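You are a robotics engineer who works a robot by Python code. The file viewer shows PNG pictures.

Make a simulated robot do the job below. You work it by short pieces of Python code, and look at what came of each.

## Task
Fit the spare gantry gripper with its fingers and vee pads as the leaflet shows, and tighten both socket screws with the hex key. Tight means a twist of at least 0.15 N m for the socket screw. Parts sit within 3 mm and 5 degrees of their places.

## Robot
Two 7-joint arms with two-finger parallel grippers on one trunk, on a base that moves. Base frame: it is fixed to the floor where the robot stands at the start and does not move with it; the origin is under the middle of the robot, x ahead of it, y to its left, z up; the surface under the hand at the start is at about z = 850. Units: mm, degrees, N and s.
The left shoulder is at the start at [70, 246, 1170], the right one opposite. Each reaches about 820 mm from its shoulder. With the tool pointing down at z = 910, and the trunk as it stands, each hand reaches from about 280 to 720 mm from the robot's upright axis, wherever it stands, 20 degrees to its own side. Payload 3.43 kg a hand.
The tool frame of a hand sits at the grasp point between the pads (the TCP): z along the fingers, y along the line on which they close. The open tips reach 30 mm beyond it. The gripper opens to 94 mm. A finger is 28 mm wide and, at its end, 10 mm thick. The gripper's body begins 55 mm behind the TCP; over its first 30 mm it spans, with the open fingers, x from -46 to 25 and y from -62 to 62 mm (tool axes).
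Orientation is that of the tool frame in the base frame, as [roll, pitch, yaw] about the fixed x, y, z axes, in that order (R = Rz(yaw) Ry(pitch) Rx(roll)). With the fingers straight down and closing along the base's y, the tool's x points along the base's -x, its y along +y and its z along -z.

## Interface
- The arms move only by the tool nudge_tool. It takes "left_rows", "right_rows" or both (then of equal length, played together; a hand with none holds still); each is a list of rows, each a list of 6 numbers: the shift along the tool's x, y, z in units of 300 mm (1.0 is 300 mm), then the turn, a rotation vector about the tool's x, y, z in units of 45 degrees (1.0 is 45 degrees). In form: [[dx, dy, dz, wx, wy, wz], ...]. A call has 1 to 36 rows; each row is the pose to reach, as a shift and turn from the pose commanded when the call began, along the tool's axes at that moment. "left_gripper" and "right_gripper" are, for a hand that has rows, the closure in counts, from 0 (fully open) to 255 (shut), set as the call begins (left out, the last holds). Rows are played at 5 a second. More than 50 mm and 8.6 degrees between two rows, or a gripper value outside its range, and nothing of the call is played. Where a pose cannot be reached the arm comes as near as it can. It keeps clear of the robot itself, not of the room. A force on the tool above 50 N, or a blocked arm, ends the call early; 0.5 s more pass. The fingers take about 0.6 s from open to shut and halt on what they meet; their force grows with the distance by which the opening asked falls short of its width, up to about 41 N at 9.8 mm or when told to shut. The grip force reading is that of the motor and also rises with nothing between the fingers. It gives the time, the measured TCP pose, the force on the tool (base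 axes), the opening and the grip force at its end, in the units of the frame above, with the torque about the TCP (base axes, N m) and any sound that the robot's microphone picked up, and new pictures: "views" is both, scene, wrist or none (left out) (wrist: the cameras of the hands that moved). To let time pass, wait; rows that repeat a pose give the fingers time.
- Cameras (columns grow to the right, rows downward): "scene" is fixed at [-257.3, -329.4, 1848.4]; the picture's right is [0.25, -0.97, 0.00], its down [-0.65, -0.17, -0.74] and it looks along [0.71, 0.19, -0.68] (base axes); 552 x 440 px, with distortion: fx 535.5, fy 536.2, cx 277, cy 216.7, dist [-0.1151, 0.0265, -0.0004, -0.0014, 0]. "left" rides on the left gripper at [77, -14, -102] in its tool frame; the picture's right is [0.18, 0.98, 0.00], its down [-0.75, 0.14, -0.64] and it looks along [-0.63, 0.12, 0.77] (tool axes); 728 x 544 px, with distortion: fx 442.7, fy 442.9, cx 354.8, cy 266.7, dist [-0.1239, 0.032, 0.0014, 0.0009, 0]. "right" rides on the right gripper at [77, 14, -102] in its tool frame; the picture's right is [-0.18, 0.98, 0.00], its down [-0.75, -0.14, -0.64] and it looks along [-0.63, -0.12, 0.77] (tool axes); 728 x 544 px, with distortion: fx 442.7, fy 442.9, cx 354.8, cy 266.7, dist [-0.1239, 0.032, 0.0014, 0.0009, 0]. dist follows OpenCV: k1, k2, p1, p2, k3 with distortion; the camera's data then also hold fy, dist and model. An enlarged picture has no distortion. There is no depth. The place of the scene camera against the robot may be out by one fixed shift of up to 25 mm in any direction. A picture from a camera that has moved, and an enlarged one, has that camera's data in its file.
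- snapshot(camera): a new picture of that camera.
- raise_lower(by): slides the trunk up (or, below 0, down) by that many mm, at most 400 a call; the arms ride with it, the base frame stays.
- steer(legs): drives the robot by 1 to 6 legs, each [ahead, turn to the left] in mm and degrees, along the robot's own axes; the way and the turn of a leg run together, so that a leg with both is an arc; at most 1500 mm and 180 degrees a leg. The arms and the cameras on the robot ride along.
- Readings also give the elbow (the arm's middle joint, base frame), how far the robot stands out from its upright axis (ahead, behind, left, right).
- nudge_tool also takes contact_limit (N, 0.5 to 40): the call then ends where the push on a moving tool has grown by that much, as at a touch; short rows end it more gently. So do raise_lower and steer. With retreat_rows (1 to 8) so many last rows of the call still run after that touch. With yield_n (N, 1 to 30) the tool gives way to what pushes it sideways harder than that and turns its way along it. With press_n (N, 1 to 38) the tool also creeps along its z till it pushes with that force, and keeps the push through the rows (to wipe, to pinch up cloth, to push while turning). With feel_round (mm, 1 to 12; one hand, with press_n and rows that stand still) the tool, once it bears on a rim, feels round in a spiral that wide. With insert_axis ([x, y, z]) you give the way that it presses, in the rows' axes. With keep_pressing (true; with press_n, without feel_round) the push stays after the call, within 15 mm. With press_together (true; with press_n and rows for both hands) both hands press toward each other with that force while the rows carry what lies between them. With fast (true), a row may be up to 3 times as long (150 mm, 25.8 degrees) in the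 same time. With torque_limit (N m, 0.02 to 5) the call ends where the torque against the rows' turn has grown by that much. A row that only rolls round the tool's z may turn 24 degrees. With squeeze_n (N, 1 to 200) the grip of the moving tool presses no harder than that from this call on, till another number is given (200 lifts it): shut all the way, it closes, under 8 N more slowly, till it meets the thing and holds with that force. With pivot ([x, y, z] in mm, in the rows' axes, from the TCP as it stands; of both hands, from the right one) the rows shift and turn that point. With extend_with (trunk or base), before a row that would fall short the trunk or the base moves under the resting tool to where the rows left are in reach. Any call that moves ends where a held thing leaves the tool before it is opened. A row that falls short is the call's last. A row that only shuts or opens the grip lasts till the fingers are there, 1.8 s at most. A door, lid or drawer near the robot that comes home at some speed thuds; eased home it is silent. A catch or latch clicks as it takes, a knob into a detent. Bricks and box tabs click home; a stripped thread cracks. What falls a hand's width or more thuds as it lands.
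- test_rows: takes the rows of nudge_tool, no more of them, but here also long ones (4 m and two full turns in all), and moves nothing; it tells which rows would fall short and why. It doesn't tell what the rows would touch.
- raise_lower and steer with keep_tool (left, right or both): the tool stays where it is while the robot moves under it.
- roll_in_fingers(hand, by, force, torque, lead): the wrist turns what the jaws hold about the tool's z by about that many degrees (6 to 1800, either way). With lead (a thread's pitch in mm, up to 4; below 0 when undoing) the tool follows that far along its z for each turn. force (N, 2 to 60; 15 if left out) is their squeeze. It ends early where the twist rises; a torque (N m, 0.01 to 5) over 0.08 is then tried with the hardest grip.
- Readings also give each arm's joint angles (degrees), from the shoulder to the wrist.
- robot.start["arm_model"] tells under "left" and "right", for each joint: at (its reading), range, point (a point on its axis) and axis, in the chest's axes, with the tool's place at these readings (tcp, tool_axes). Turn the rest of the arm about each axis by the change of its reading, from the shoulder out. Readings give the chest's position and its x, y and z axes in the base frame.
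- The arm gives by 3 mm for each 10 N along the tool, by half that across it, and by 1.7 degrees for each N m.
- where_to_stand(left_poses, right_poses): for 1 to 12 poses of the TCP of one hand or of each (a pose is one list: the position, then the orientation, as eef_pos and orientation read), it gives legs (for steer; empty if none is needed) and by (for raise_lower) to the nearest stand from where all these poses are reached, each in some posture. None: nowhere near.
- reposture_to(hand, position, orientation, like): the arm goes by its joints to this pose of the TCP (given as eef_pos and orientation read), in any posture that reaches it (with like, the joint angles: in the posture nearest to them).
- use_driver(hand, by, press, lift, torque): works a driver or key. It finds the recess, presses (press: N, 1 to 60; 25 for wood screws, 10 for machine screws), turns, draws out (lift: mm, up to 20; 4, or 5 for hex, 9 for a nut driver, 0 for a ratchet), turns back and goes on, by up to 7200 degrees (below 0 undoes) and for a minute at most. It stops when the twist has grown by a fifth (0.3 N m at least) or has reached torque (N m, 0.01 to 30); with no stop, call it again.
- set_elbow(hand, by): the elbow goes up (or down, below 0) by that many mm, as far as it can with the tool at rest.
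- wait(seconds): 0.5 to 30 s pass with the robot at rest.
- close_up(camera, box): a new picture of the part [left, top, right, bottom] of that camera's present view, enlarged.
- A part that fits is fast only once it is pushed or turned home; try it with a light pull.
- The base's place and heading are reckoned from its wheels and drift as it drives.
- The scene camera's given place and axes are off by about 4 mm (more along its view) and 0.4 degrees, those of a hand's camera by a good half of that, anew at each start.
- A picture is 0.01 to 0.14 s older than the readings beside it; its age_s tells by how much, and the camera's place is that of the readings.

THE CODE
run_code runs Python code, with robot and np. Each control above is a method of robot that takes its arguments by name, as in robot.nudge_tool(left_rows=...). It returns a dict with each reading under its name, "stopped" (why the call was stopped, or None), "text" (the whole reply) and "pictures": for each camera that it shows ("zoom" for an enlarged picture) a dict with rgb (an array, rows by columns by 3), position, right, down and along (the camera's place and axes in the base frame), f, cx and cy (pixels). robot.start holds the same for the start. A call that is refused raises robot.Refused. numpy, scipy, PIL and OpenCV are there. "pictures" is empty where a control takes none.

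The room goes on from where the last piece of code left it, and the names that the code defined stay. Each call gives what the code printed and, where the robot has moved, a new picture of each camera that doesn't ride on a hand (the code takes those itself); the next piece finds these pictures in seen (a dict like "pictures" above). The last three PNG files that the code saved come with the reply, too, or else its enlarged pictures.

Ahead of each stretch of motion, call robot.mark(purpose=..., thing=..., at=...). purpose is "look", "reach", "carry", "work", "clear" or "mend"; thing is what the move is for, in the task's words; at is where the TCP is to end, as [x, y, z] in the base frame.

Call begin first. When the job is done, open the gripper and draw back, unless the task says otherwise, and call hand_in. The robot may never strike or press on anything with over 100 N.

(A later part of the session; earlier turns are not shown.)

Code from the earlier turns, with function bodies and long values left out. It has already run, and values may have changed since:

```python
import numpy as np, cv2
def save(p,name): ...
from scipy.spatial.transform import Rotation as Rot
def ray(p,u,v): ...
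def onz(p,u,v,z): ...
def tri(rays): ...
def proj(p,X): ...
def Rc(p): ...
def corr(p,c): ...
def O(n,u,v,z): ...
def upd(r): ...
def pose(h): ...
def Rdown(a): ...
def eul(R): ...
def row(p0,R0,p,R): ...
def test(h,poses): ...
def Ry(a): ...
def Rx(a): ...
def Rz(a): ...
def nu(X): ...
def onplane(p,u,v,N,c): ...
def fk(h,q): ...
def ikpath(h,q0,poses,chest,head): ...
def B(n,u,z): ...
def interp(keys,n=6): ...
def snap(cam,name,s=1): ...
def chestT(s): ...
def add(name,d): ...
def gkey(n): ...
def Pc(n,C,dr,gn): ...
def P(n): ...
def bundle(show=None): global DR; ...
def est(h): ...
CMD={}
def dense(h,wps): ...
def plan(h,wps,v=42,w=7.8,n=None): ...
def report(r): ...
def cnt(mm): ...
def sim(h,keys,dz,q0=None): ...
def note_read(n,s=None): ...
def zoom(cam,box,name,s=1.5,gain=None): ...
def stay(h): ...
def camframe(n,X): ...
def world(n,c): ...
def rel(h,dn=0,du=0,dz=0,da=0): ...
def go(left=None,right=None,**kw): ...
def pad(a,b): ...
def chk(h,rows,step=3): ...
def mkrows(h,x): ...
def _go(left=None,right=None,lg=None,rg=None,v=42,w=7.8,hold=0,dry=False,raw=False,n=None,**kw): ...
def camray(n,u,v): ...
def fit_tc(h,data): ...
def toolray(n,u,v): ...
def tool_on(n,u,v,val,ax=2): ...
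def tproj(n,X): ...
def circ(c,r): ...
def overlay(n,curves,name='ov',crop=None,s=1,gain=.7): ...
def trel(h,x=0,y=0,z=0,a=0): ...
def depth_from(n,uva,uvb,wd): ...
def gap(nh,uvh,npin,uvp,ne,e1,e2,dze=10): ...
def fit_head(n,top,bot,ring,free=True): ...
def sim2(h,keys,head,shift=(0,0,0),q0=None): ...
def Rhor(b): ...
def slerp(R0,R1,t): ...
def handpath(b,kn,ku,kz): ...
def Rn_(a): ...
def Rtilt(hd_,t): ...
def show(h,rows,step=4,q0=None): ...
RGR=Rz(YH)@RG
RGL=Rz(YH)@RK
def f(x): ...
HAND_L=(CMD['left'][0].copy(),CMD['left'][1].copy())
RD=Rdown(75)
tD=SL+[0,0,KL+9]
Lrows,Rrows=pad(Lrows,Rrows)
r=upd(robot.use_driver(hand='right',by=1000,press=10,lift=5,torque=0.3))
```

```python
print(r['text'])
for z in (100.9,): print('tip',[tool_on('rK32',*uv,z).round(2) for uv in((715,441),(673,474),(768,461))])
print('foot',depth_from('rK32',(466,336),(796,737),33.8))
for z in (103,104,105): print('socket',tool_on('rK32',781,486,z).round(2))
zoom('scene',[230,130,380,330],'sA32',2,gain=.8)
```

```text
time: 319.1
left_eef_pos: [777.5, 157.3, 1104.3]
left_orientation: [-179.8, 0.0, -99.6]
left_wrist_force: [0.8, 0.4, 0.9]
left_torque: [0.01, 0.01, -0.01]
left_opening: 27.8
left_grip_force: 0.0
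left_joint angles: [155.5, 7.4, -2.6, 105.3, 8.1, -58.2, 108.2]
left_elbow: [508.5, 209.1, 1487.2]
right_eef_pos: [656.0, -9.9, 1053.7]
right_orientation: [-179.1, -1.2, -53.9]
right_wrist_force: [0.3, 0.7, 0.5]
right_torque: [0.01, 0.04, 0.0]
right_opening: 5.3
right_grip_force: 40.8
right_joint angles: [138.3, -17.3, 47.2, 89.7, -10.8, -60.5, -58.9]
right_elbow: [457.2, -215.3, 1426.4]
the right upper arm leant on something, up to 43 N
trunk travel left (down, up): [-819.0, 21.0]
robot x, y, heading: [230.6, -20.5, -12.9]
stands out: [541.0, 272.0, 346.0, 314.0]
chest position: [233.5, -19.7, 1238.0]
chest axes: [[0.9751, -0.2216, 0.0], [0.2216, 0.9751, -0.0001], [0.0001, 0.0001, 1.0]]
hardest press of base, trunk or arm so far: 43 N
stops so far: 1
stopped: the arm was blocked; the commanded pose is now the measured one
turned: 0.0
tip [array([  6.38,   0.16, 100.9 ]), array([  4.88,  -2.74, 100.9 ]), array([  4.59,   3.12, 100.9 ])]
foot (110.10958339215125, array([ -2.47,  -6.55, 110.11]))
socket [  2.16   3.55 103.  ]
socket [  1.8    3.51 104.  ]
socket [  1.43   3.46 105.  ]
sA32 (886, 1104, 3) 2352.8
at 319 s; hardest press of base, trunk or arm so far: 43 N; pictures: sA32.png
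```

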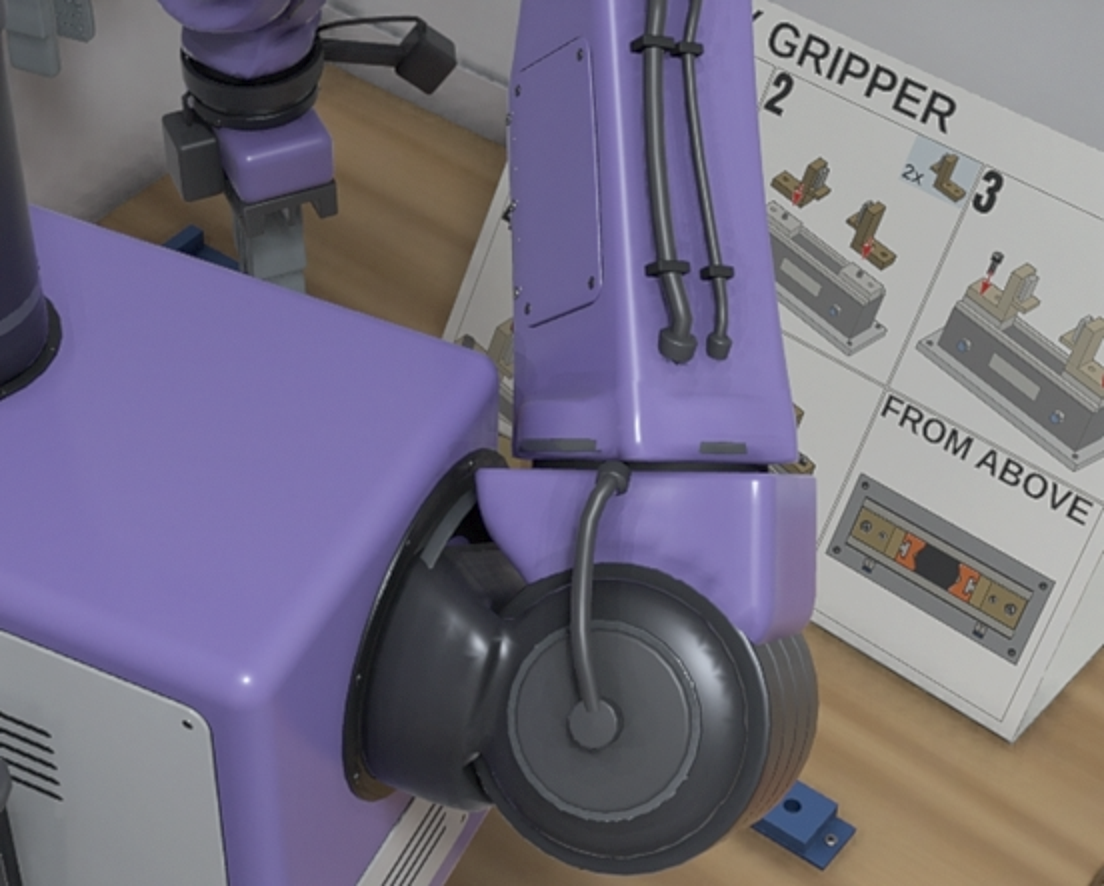

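```python
robot.mark(purpose='mend',thing='hex key',at=[656,-10,1054])
r=upd(robot.set_elbow(hand='right',by=-190)); report(r)
zoom('right',[335,80,400,135],'rK33',2,gain=.55)
```

```text
t=320.9 stopped=None
 left: pos [777.5, 157.2, 1104.3] cmd [ 777.3  156.4 1105. ] ori [-179.8, 0.0, -99.6] F [-0.1, -1.0, 0.2] T [0.0, 0.01, 0.0] open 27.8 grip 0.1 q [155.5, 7.4, -2.5, 105.3, 8.1, -58.3, 108.2] elbow(nu) [ 371.4  403.4 1488.8]
 right: pos [656.2, -10.2, 1053.8] cmd [ 656.    -9.9 1053.7] ori [-179.1, -1.5, -53.9] F [0.1, 0.1, 0.4] T [-0.01, 0.01, 0.02] open 5.3 grip 41.3 q [90.0, 2.3, 90.7, 89.7, -55.7, -110.8, -15.5] elbow(nu) [ 620.8  -70.4 1241.6]
 {'the right upper arm leant on something, up to 17 N': '', 'chest position': [233.6, -19.8, 1237.9], 'hardest press of base, trunk or arm so far': '43 N', 'stops so far': 1}
rK33 (1086, 1456, 3) 8271.6
at 321 s; hardest press of base, trunk or arm so far: 43 N; pictures: scene, rK33.png
```

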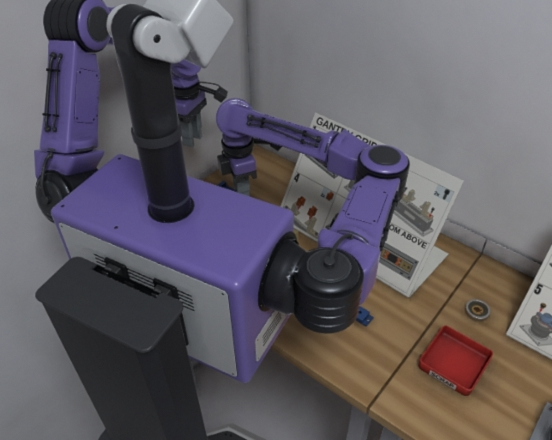

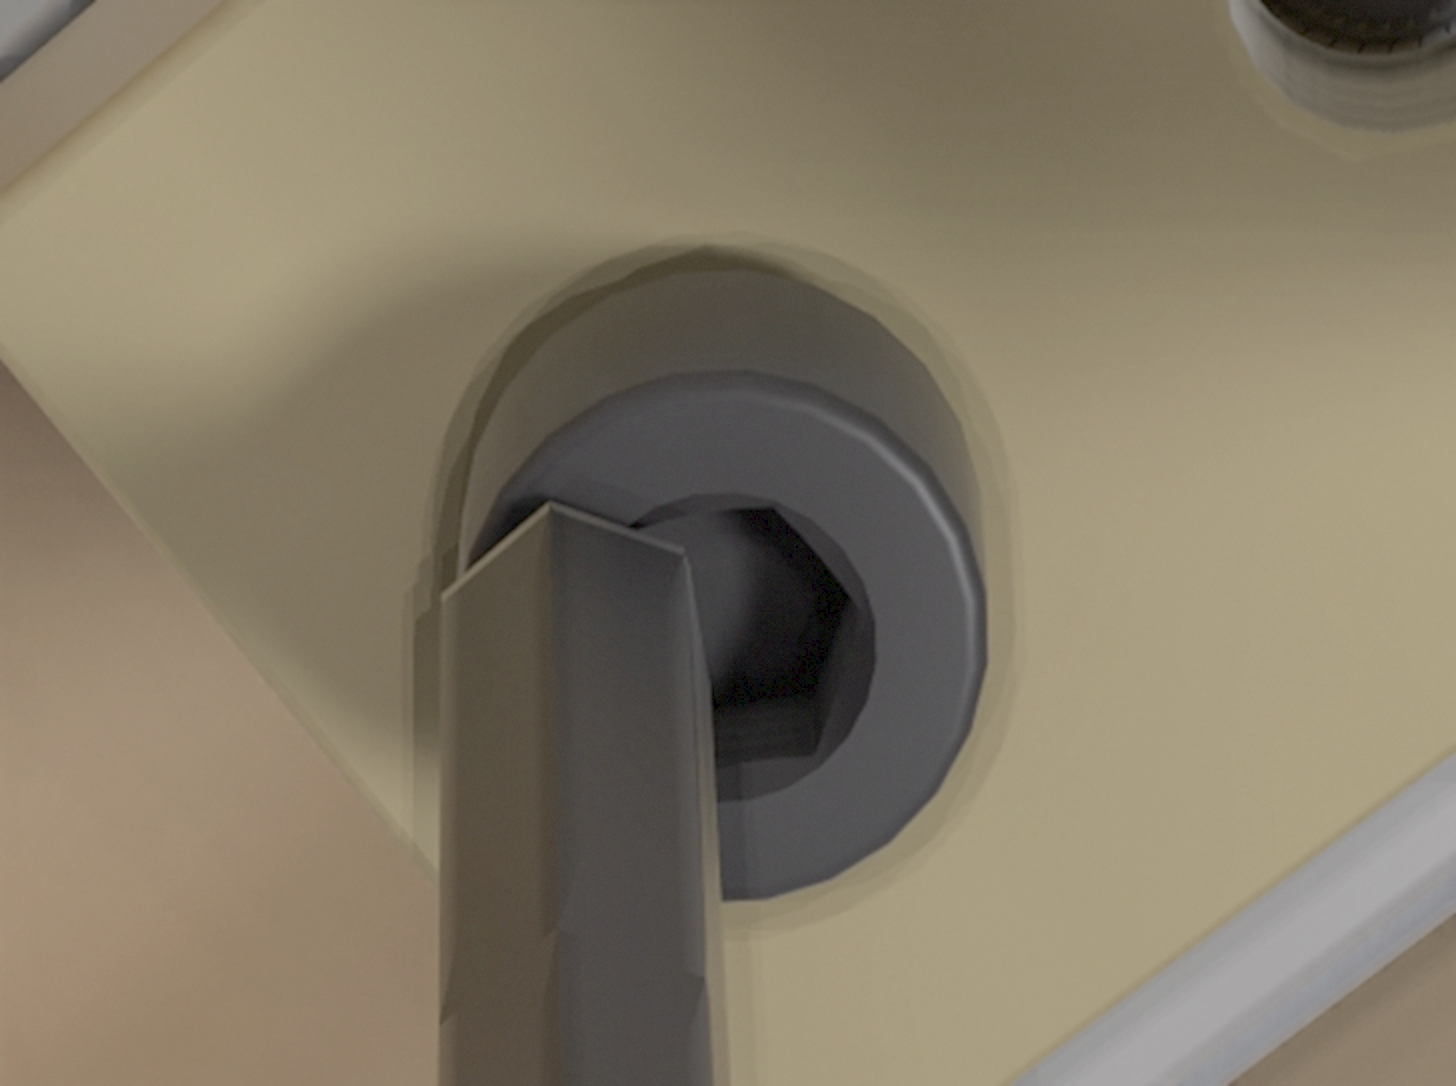

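```python
p,R,p2,R2=est('right'); CMD['right']=((p+p2)/2,Rot.from_matrix(np.stack([R,R2])).mean().as_matrix())
def heading(R): d=-R[:,0]; return np.degrees(np.arctan2(d[1],d[0]))
def socket(n,c,corners,zt):
    p,R=CMD['right']; C=tool_on(n,*c,zt); Cw=p+R@C; an=[]
    for uv in corners:
        o,d=toolray(n,*uv); o=p+R@o; d=R@d; X=o+d*(Cw[2]-.3-o[2])/d[2]-Cw; an.append((np.degrees(np.arctan2(X[1],X[0])),np.hypot(*X[:2])))
    a=np.degrees(np.angle(np.mean(np.exp(6j*np.radians([x[0] for x in an])))))/6
    print('socket tool',C.round(2),'world',Cw.round(2),'corners',np.round(an,1).tolist(),'hex',round(a%60,1),'key',round(heading(R)%60,1)); return Cw,a%60
def keytip(n,corners,z=100.8):
    c=[tool_on(n,*uv,z) for uv in corners]; t=np.mean([c[0]-[3.46,0,0],c[1]-[1.73,-3,0],c[2]-[1.73,3,0]],0); print('tip',t.round(2),np.round(c,2).tolist()); return t
print(depth_from('rK33',(465,640),(986,640),13))
TIP=keytip('rK33',[(552,502),(442,598),(685,549)])
SC,HX=socket('rK33',(726,645),[(775,508),(853,600),(815,754)],102.7)
def Rtk(): return Ry(np.degrees(np.arctan2(TIP[0],83)))
def kp(X,a): R=Rdown(a)@Rtk().T; return (np.array(X)-R@TIP,R)
H0=HX+180; print(H0)
rows=plan('right',[kp(SC+[0,0,4],160),kp(SC+[0,0,3],H0)],w=8.3); go(right=rows,raw=True,dry=True); q=show('right',rows,5)
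st=[kp(SC+[0,0,-3],H0-d) for d in np.arange(8.3,300,8.3)]; show('right',st,5,q0=q)
print(robot.test_rows(right_rows=mkrows('right',rows[2::3]+st[2::3]))['text'])
```

```text
(106.5222185305949, array([  0.27,   3.48, 106.52]))
tip [  2.97   0.16 100.8 ] [[6.43, 0.19, 100.8], [4.66, -2.84, 100.8], [4.73, 3.13, 100.8]]
socket tool [  1.56   3.63 102.7 ] world [657.36 -14.54 950.5 ] corners [[-84.0, 3.4], [-136.4, 3.2], [154.4, 3.6]] hex 37.9 key 6.1
217.9298207901541
14 rows: every row is in reach
   [ 603.1  263.2 1055.1] [  86.    3.   95.   89.  -55. -116.  -39.] 0.0 elbow [ 620.7  -71.8 1219.4] wrist [ 606.3  262.8 1245.1]
   [ 603.4  262.8 1055.2] [  80.    1.  100.   87.  -54. -125.  -72.] 0.0 elbow [ 616.1  -65.4 1194.4] wrist [ 609.1  266.4 1245.1]
   [ 603.   263.2 1054.3] [  76.   -0.  105.   87.  -55. -133.  -98.] 0.0 elbow [ 610.3  -59.2 1174.4] wrist [ 606.1  269.2 1244.2]
   [ 603.1  263.1 1048.3] [  76.    0.  103.   87.  -56. -130.  -91.] 0.0 elbow [ 611.1  -61.1 1175.3] wrist [ 607.   268.7 1238.2]
   [ 603.4  262.8 1048.3] [  82.    2.   98.   88.  -55. -120.  -55.] 0.0 elbow [ 618.1  -69.2 1200.6] wrist [ 610.   264.3 1238.2]
   [ 603.5  262.4 1048.3] [  88.    4.   92.   89.  -55. -111.  -18.] 0.0 elbow [ 622.2  -76.3 1226.8] wrist [ 609.4  259.1 1238.2]
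   [ 603.2  262.  1048.3] [  94.    5.   86.   91.  -54. -102.   20.] 0.0 elbow [ 622.6  -79.3 1256. ] wrist [ 605.5  255.6 1238.2]
   [ 602.8  261.9 1048.3] [101.   4.  80.  92. -52. -94.  58.] 0.0 elbow [ 617.8  -76.  1288.6] wrist [ 600.3  255.6 1238.2]
   [ 602.3  262.1 1048.3] [109.   1.  73.  91. -48. -87.  96.] 0.0 elbow [ 606.5  -65.8 1322.8] wrist [ 596.3  259.  1238.2]
   [ 602.2  262.5 1048.3] [116.  -3.  66.  90. -41. -80. 132.] 0.0 elbow [ 588.5  -50.4 1355.2] wrist [ 595.6  264.2 1238.2]
   [ 602.4  263.  1048.3] [124.  -8.  59.  89. -31. -74. 165.] 0.0 elbow [ 565.6  -32.7 1382.6] wrist [ 598.6  268.6 1238.2]
every row is in reach
at 321 s; hardest press of base, trunk or arm so far: 43 N; pictures: scene
```

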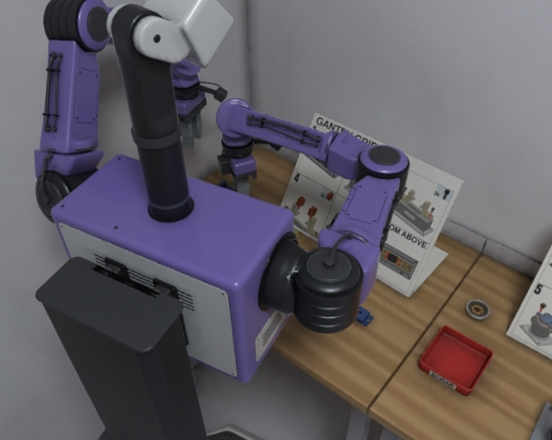

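```python
SC,HX=socket('rK33',(726,645),[(775,508),(853,600),(815,754)],104)
H0=HX+180
robot.mark(purpose='work',thing='socket screw',at=kp(SC,H0)[0].round(0).tolist())
r=go(right=[kp(SC+[0,0,4],160),kp(SC+[0,0,3.5],H0)],w=8.3)
zoom('right',[325,75,395,135],'rK34',2,gain=.55)
```

```text
socket tool [  1.08   3.58 104.  ] world [657.16 -14.14 949.19] corners [[-84.0, 3.4], [-136.4, 3.3], [154.4, 3.6]] hex 37.9 key 6.1
t=324.2 stopped=None
 left: pos [777.6, 157.3, 1104.0] cmd [ 777.3  156.4 1105. ] ori [-179.8, 0.0, -99.6] F [-0.4, 0.3, 0.0] T [0.02, -0.03, -0.01] open 27.8 grip 0.1 q [155.6, 7.4, -2.5, 105.2, 8.1, -58.4, 108.3] elbow(nu) [ 371.4  398.9 1486.7]
 right: pos [656.9, -13.2, 1053.0] cmd [ 657.6  -13.6 1053.5] ori [-179.8, 2.1, 38.0] F [0.1, -0.4, 0.2] T [-0.04, 0.01, 0.02] open 5.3 grip 40.9 q [75.9, -0.4, 104.4, 86.8, -55.0, -132.8, -98.1] elbow(nu) [ 610.1  -59.  1174.8]
 {"right joints allow a turn about the tool's z of": [320.0, -90.0], 'chest position': [233.1, -19.0, 1237.4], 'hardest press of base, trunk or arm so far': '43 N', 'stops so far': 1}
rK34 (1086, 1456, 3) 7581.2
at 324 s; hardest press of base, trunk or arm so far: 43 N; pictures: scene, rK34.png
```

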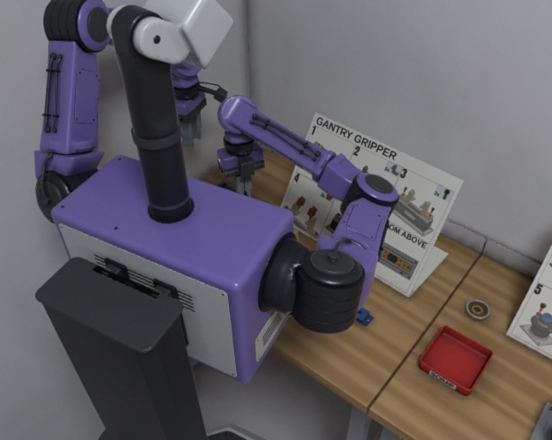

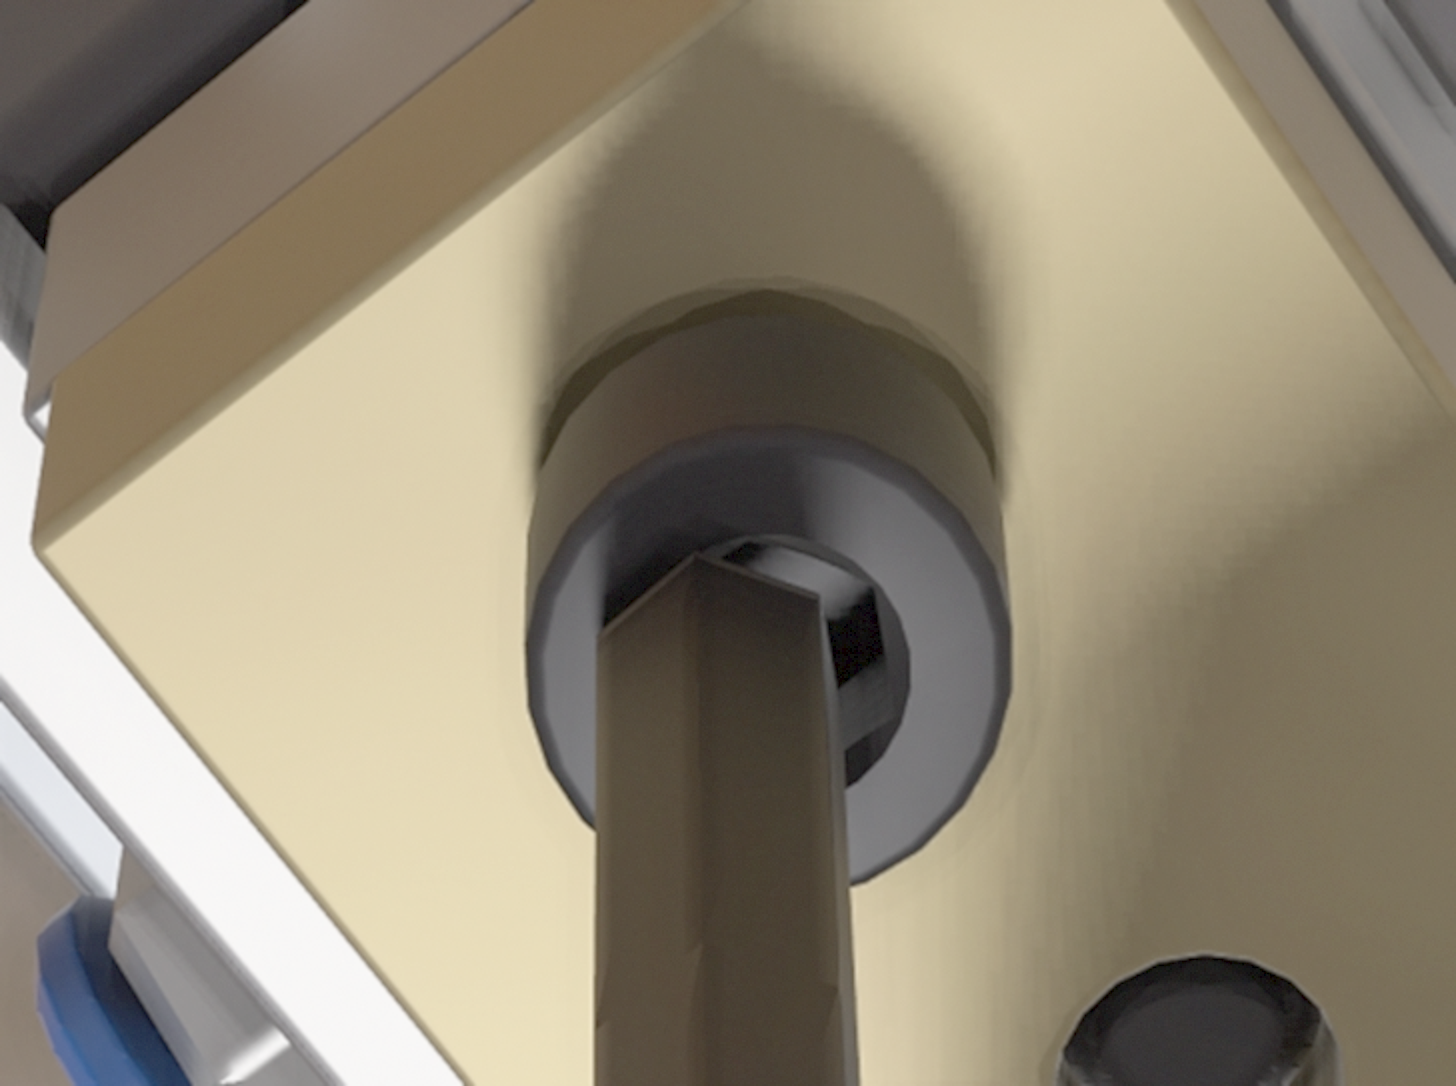

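```python
print(depth_from('rK34',(526,665),(1011,665),13),depth_from('rK31',(616,485),(820,485),13))
TIP=keytip('rK34',[(698,551),(598,636),(820,596)])
for z in (103,104.3): SC2,HX2=socket('rK34',(769,671),[(752,542),(873,590),(897,713)],z)
print(SC,HX)
```

```text
(103.57009955997967, array([  2.13,   1.32, 103.57])) (108.57118497821202, array([  0.94,  -0.63, 108.57]))
tip [  2.97   0.16 100.8 ] [[6.43, 0.18, 100.8], [4.73, -2.82, 100.8], [4.68, 3.11, 100.8]]
socket tool [  2.17   1.33 103.  ] world [657.19 -15.6  950.52] corners [[35.4, 3.4], [-25.9, 3.4], [-83.1, 3.7]] hex 35.5 key 37.9
socket tool [  1.7    1.26 104.3 ] world [656.74 -15.86 949.24] corners [[35.4, 3.4], [-25.8, 3.5], [-83.1, 3.7]] hex 35.5 key 37.9
[657.16083387 -14.13722523 949.18804862] 37.9368156487014
at 324 s; hardest press of base, trunk or arm so far: 43 N; pictures: none, as the robot has not moved
```

```python
TIPm=TIP.copy(); DX=np.array([.7,0,0])
def Rtk(): return Ry(np.degrees(np.arctan2(TIPm[0],83)))
def kp(X,a): R=Rdown(a)@Rtk().T; return (np.array(X)-R@(TIPm+DX),R)
p,R=CMD['right']; SC=p+R@(tool_on('rK34',769,671,104.1)+DX); H0=216.2; print(SC)
r=go(right=[kp(SC+[0,0,z],H0) for z in (2.8,2.2,1,0,-1,-2,-3,-4,-5,-6,-7)],raw=True,contact_limit=4)
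print('tip z rel. head',(CMD['right'][0]+CMD['right'][1]@(TIPm+DX)-SC).round(2))
zoom('right',[325,75,395,135],'rK35',2,gain=.55)
```

```text
[657.36235812 -15.39391301 949.40788191]
t=325.6 stopped=stopped in row 5 (right hand): the force on the tool changed by as much as was asked; the commanded pose now lies on the row's line, as far along as the tool got
 left: pos [777.5, 157.3, 1104.1] cmd [ 777.3  156.4 1105. ] ori [-179.8, 0.0, -99.6] F [0.5, 0.4, -0.5] T [-0.02, 0.03, -0.02] open 27.8 grip 0.0 q [155.6, 7.4, -2.5, 105.2, 8.1, -58.5, 108.3] elbow(nu) [ 371.4  398.9 1486.7]
 right: pos [656.9, -14.1, 1053.1] cmd [ 656.9  -14.1 1053.1] ori [-179.8, 2.4, 36.6] F [0.2, 0.4, 0.3] T [0.04, 0.02, 0.02] open 5.3 grip 41.0 q [76.3, 0.1, 104.1, 87.2, -54.9, -132.3, -96.9] elbow(nu) [ 608.1  -63.  1175.1]
 {"right joints allow a turn about the tool's z of": [320.0, -90.0], 'chest position': [232.9, -19.0, 1237.4], 'hardest press of base, trunk or arm so far': '43 N', 'stops so far': 1, 'stopped in row 5 (right hand)': "the force on the tool changed by as much as was asked; the commanded pose now lies on the row's line, as far along as the tool got"}
tip z rel. head [0.22 1.03 3.08]
rK35 (1086, 1456, 3) 7581.2
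at 326 s; hardest press of base, trunk or arm so far: 43 N; pictures: scene, rK35.png
```

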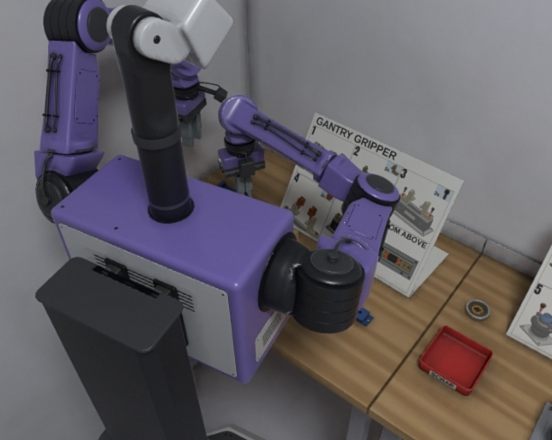

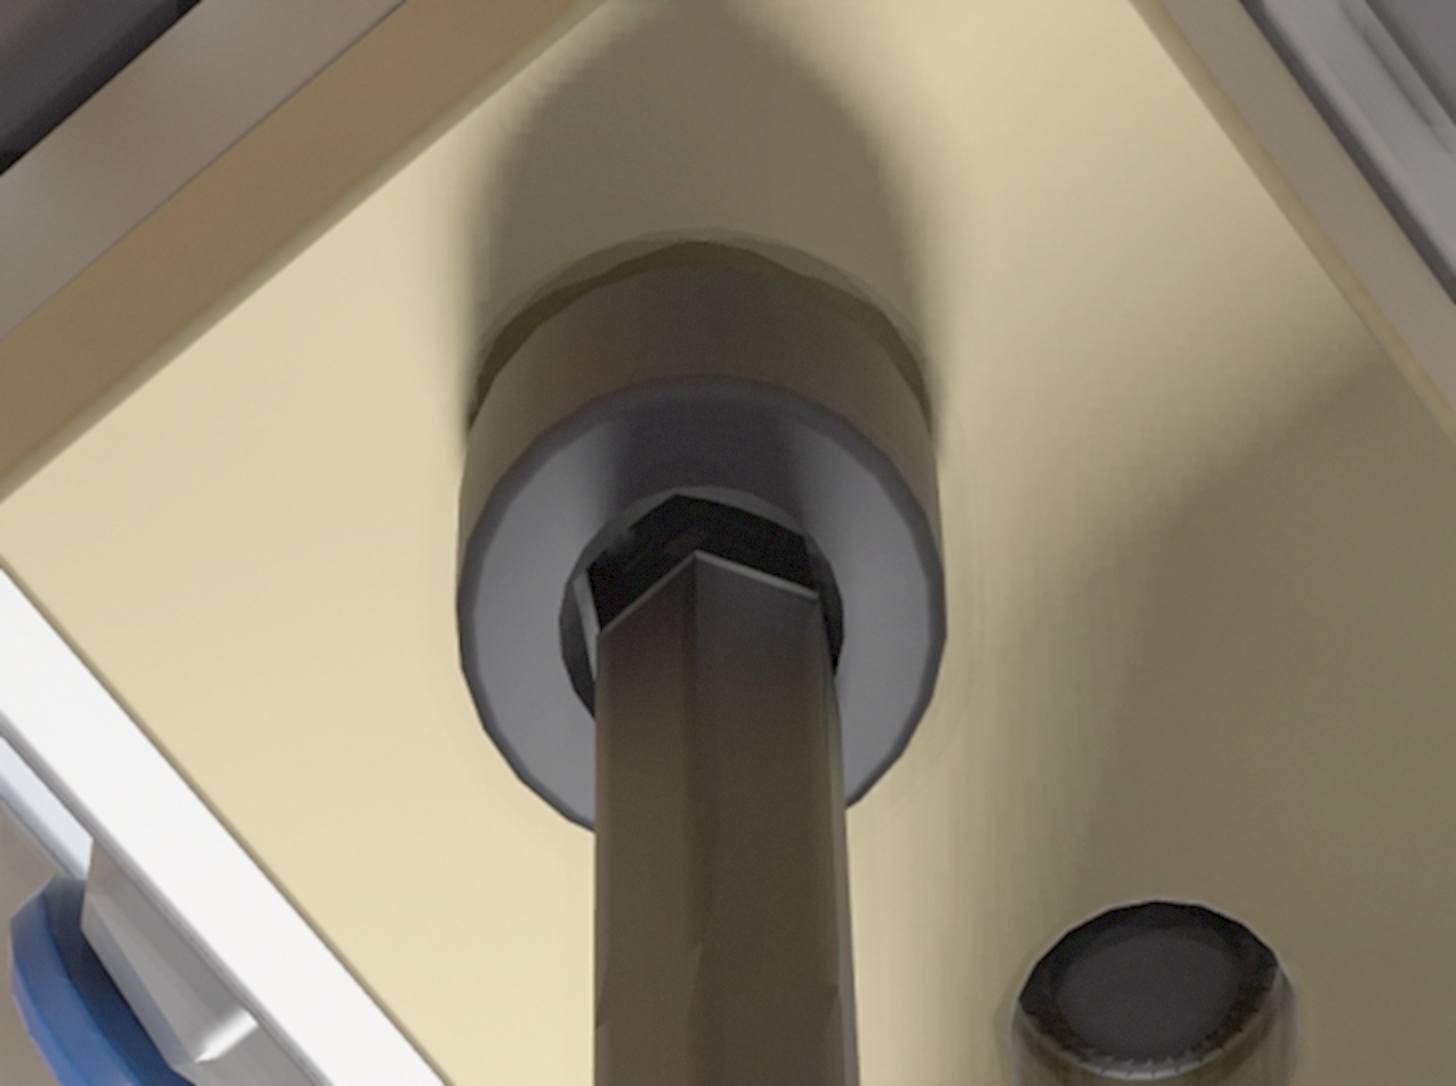

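```python
CMD['right']=kp(SC+[0,0,2.5],H0)
t=keytip('rK35',[(696,551),(598,636),(820,596)],102); s_=tool_on('rK35',702,622,102.3); print(s_,depth_from('rK35',(458,615),(946,615),13))
_=socket('rK35',(702,622),[(679,494),(585,570),(804,538)],102.3)
e=s_-t; print('err',e.round(2))
TIPm=t.copy(); DX=np.array([.7,0,0]); p,R=CMD['right']; SC=p+R@(s_+DX); print(SC)
H0=heading(R)-1
r=go(right=[kp(SC+[0,0,z],H0) for z in (1,.9,.8,0,-1,-2,-3,-4,-5,-6,-7)],raw=True,contact_limit=4)
print('tip z rel. head',(CMD['right'][0]+CMD['right'][1]@(TIPm+DX)-SC).round(2))
zoom('right',[325,75,395,135],'rK36',2,gain=.55)
```

```text
tip [  2.54   0.08 102.  ] [[6.01, 0.06, 102.0], [4.28, -2.9, 102.0], [4.24, 3.07, 102.0]]
[  4.03132384  -0.14014614 102.3       ] (103.15282762409363, array([  3.91,  -0.16, 103.15]))
socket tool [  4.03  -0.14 102.3 ] world [657.43 -14.97 950.4 ] corners [[36.1, 3.3], [93.1, 3.4], [-26.2, 3.4]] hex 34.3 key 36.2
err [ 1.49 -0.22  0.3 ]
[657.99750015 -14.56046403 950.37093999]
t=328.4 stopped=stopped in row 11 (right hand): the force on the tool changed by as much as was asked; the commanded pose now lies on the row's line, as far along as the tool got
 left: pos [777.4, 157.2, 1104.2] cmd [ 777.3  156.4 1105. ] ori [-179.8, 0.0, -99.6] F [-0.7, -0.4, 0.1] T [0.01, 0.0, -0.01] open 27.8 grip 0.0 q [155.6, 7.4, -2.5, 105.2, 8.1, -58.5, 108.3] elbow(nu) [ 371.4  398.9 1486.7]
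 right: pos [656.6, -14.5, 1049.7] cmd [ 656.6  -14.5 1049.7] ori [-179.6, 1.5, 35.1] F [0.0, 0.7, 0.7] T [-0.01, -0.01, -0.01] open 5.3 grip 41.0 q [75.5, 0.7, 104.0, 87.9, -56.8, -130.6, -96.6] elbow(nu) [ 610.9  -64.2 1170.2]
 {"right joints allow a turn about the tool's z of": [320.0, -90.0], 'chest position': [232.9, -19.0, 1237.4], 'hardest press of base, trunk or arm so far': '43 N', 'stops so far': 1, 'stopped in row 11 (right hand)': "the force on the tool changed by as much as was asked; the commanded pose now lies on the row's line, as far along as the tool got"}
tip z rel. head [ 0.    0.   -2.72]
rK36 (1086, 1456, 3) 7581.2
at 328 s; hardest press of base, trunk or arm so far: 43 N; pictures: scene, rK36.png
```

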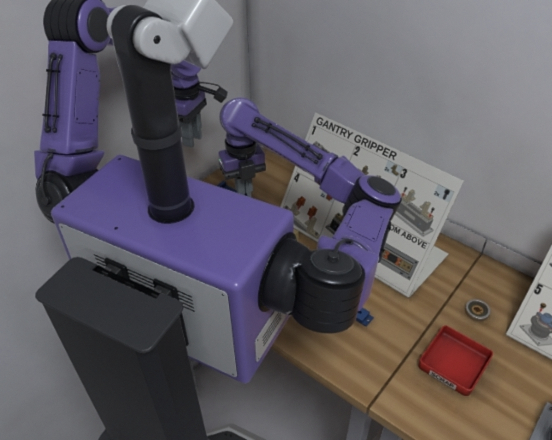

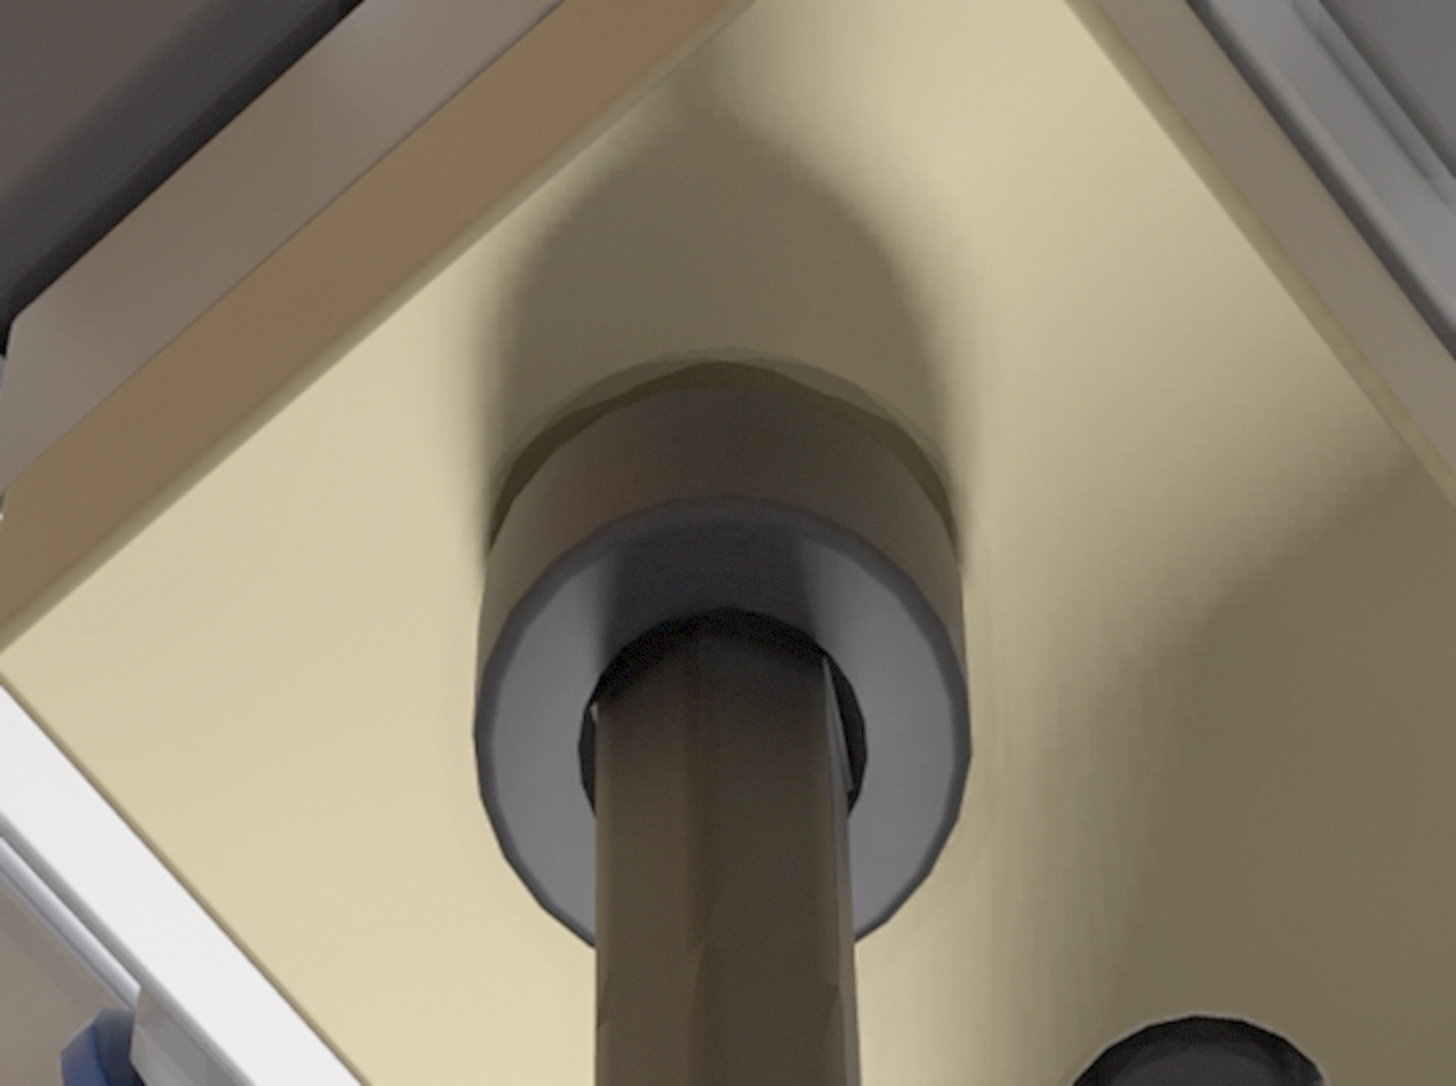

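```python
def tipw(): return CMD['right'][0]+CMD['right'][1]@(TIPm+DX)
HCUR=H0
def stroke(deg,pre=0.,step=8.,tl=.3,shift=(0,0,0)):
    global HCUR
    T=tipw(); n=int(np.ceil(abs(deg)/step)); ds=np.linspace(0,deg,n+1)[1:]
    rows=[kp(T+np.array(shift)*min(1,(i+1)/3)+[0,0,-pre*min(1,(i+1)/2)-d*1.25/360],HCUR-d) for i,d in enumerate(ds)]
    r=go(right=rows,raw=True,hold=3,torque_limit=tl)
    if r['stopped']:
        a=heading(pose('right')[1]); HCUR=HCUR-((HCUR-a+20)%360-20); CMD['right']=kp(T+np.array(shift)+[0,0,-pre-(rows and (heading(rows[0][1])+ds[0]-HCUR)%360)*1.25/360],HCUR)
    else: HCUR-=deg
    print('heading',round(HCUR,1)); return r
r=stroke(120,pre=.7)
zoom('right',[315,65,405,145],'rK37',1.5,gain=.55)
```

```text
t=332.2 stopped=None
 left: pos [777.5, 156.8, 1104.3] cmd [ 777.3  156.4 1105. ] ori [-179.8, 0.1, -99.6] F [0.2, 0.1, -0.5] T [-0.04, -0.03, -0.01] open 27.8 grip 0.0 q [155.5, 7.4, -2.5, 105.3, 8.1, -58.3, 108.2] elbow(nu) [ 371.4  398.9 1486.7]
 right: pos [657.7, -13.1, 1048.8] cmd [ 658.1  -14.4 1048.6] ori [179.8, 1.6, -84.8] F [0.3, -2.0, 0.3] T [-0.18, -0.04, 0.01] open 5.3 grip 40.5 q [93.5, 3.8, 86.6, 89.7, -53.5, -103.1, 9.8] elbow(nu) [ 622.9  -75.4 1254.7]
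 {'left_mean force': [-0.23, 0.14, -0.03], 'right_mean force': [0.24, -1.47, 1.04], "right joints allow a turn about the tool's z of": [200.0, -210.0], 'chest position': [233.7, -21.2, 1238.3], 'hardest press of base, trunk or arm so far': '43 N', 'stops so far': 1}
heading -264.8
rK37 (814, 1092, 3) 4258.200000000001
at 332 s; hardest press of base, trunk or arm so far: 43 N; pictures: scene, rK37.png
```

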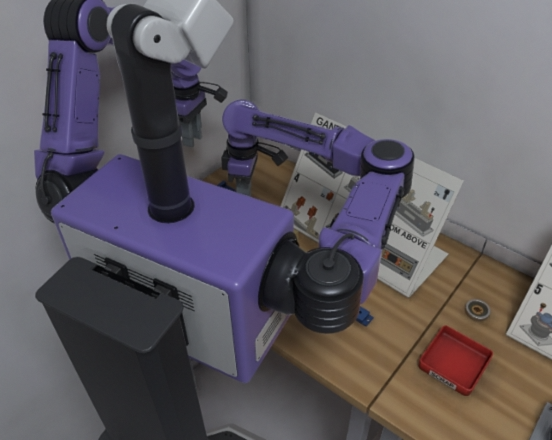

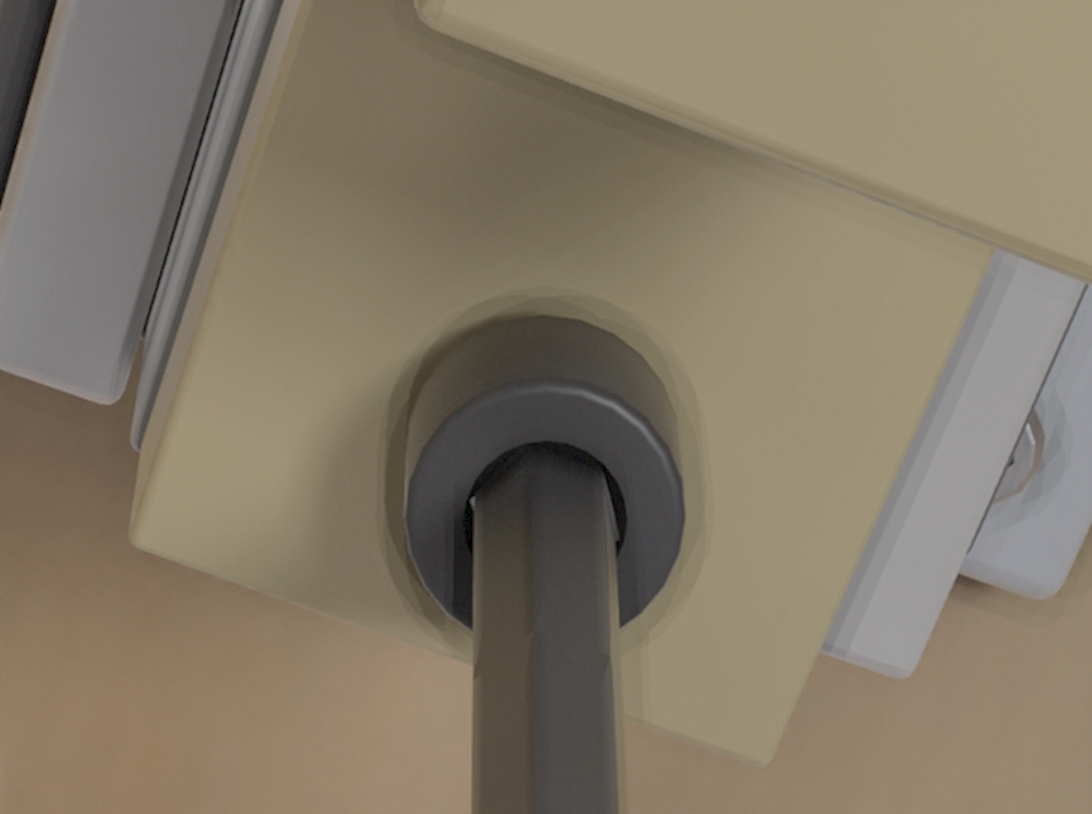

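```python
r=stroke(120,shift=(.1,-.5,0))
zoom('right',[315,65,405,145],'rK38',1.5,gain=.55)
```

```text
t=335.9 stopped=None
 left: pos [777.4, 157.2, 1104.3] cmd [ 777.3  156.4 1105. ] ori [-179.8, 0.0, -99.6] F [-0.3, -0.8, 0.4] T [0.02, 0.02, 0.02] open 27.8 grip 0.1 q [155.6, 7.4, -2.5, 105.2, 8.2, -58.5, 108.3] elbow(nu) [ 371.9  402.3 1487. ]
 right: pos [657.4, -13.1, 1048.4] cmd [ 658.2  -15.2 1048.2] ori [-180.0, 1.8, 155.3] F [-0.3, -0.3, 0.5] T [-0.03, 0.01, 0.01] open 5.3 grip 40.8 q [114.7, -2.1, 67.3, 90.1, -41.9, -81.5, 117.9] elbow(nu) [ 594.   -55.7 1348.3]
 {'left_mean force': [-0.4, -0.05, 0.0], 'right_mean force': [0.39, -0.27, 0.45], "right joints allow a turn about the tool's z of": [70.0, -330.0], 'chest position': [231.9, -19.9, 1237.4], 'hardest press of base, trunk or arm so far': '43 N', 'stops so far': 1}
heading -384.8
rK38 (814, 1092, 3) 4258.200000000001
at 336 s; hardest press of base, trunk or arm so far: 43 N; pictures: scene, rK38.png
```

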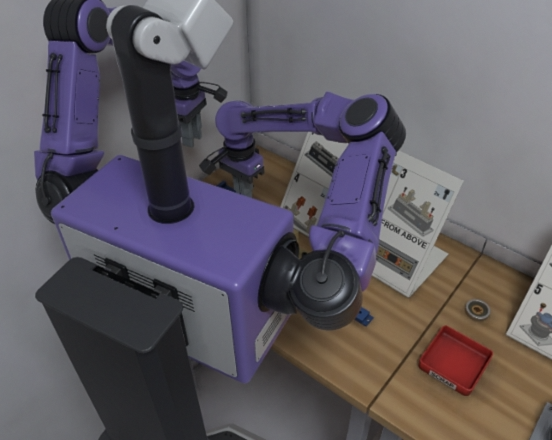

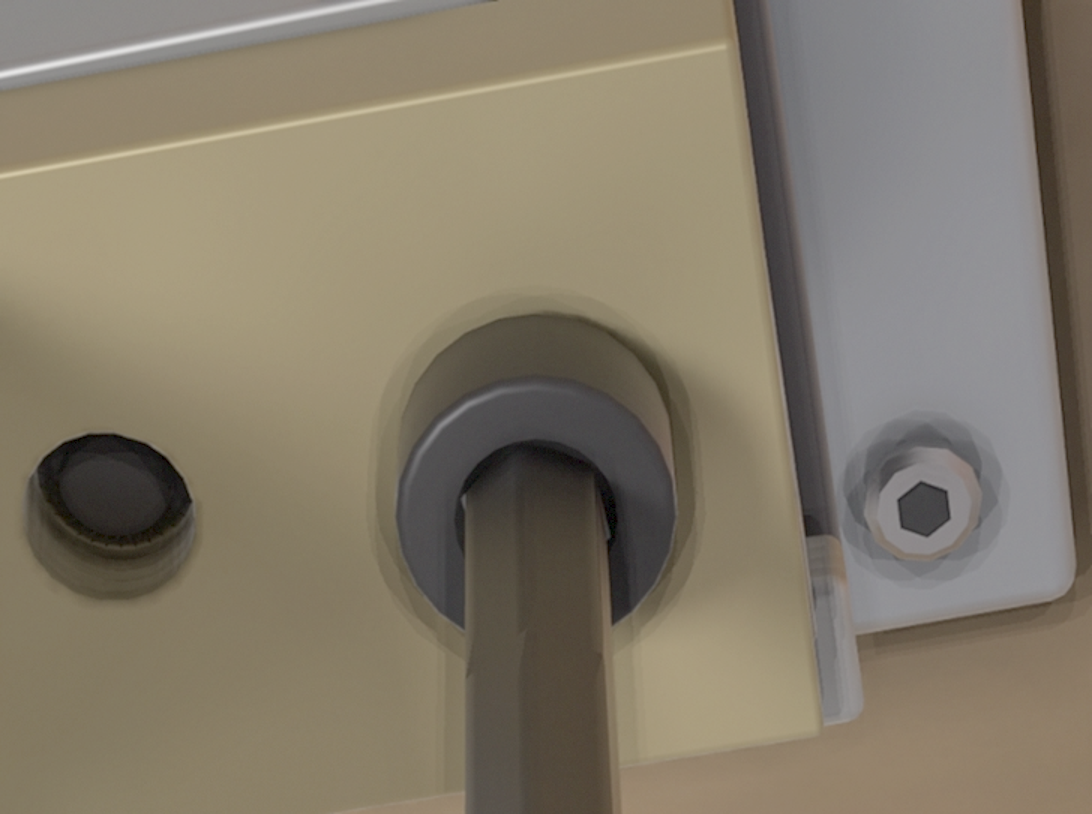

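```python
def back(deg,Sxy,ztop,lag=1.5):
    global HCUR
    T=tipw(); up=ztop+2.2-T[2]; p,R=CMD['right']; rows=[(p+[0,0,up*.45],R),(p+[0,0,up],R),(p+[0,0,up],R)]
    n=int(np.ceil(deg/22)); rows+=[(p+[0,0,up],R@Rz(-d)) for d in np.linspace(0,deg,n+1)[1:]]
    HCUR=HCUR+deg+lag; e=kp([Sxy[0],Sxy[1],ztop+2],HCUR); rows+=[((rows[-1][0]+e[0])/2,slerp(rows[-1][1],e[1],.5)),e]
    return go(right=rows,raw=True)
ZT=SC[2]-240*1.25/360
r=back(240,SC,ZT)
zoom('right',[325,75,395,135],'rK39',2,gain=.55)
```

```text
t=339.7 stopped=None
 left: pos [777.6, 157.3, 1104.2] cmd [ 777.3  156.4 1105. ] ori [-179.8, 0.0, -99.6] F [0.0, 0.2, 0.4] T [0.01, 0.03, -0.02] open 27.8 grip 0.0 q [155.8, 7.3, -2.6, 105.2, 8.4, -58.7, 108.2] elbow(nu) [ 370.6  401.7 1486.4]
 right: pos [657.2, -13.3, 1052.5] cmd [ 657.9  -14.6 1053.6] ori [-179.6, 2.0, 36.7] F [-0.9, -0.4, 0.8] T [-0.04, 0.02, 0.05] open 5.3 grip 40.8 q [77.4, 0.4, 103.1, 87.2, -55.0, -130.2, -98.1] elbow(nu) [ 610.2  -62.5 1179.4]
 {"right joints allow a turn about the tool's z of": [320.0, -90.0], 'chest position': [231.8, -20.4, 1235.9], 'hardest press of base, trunk or arm so far': '43 N', 'stops so far': 1}
rK39 (1086, 1456, 3) 7581.2
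at 340 s; hardest press of base, trunk or arm so far: 43 N; pictures: scene, rK39.png
```

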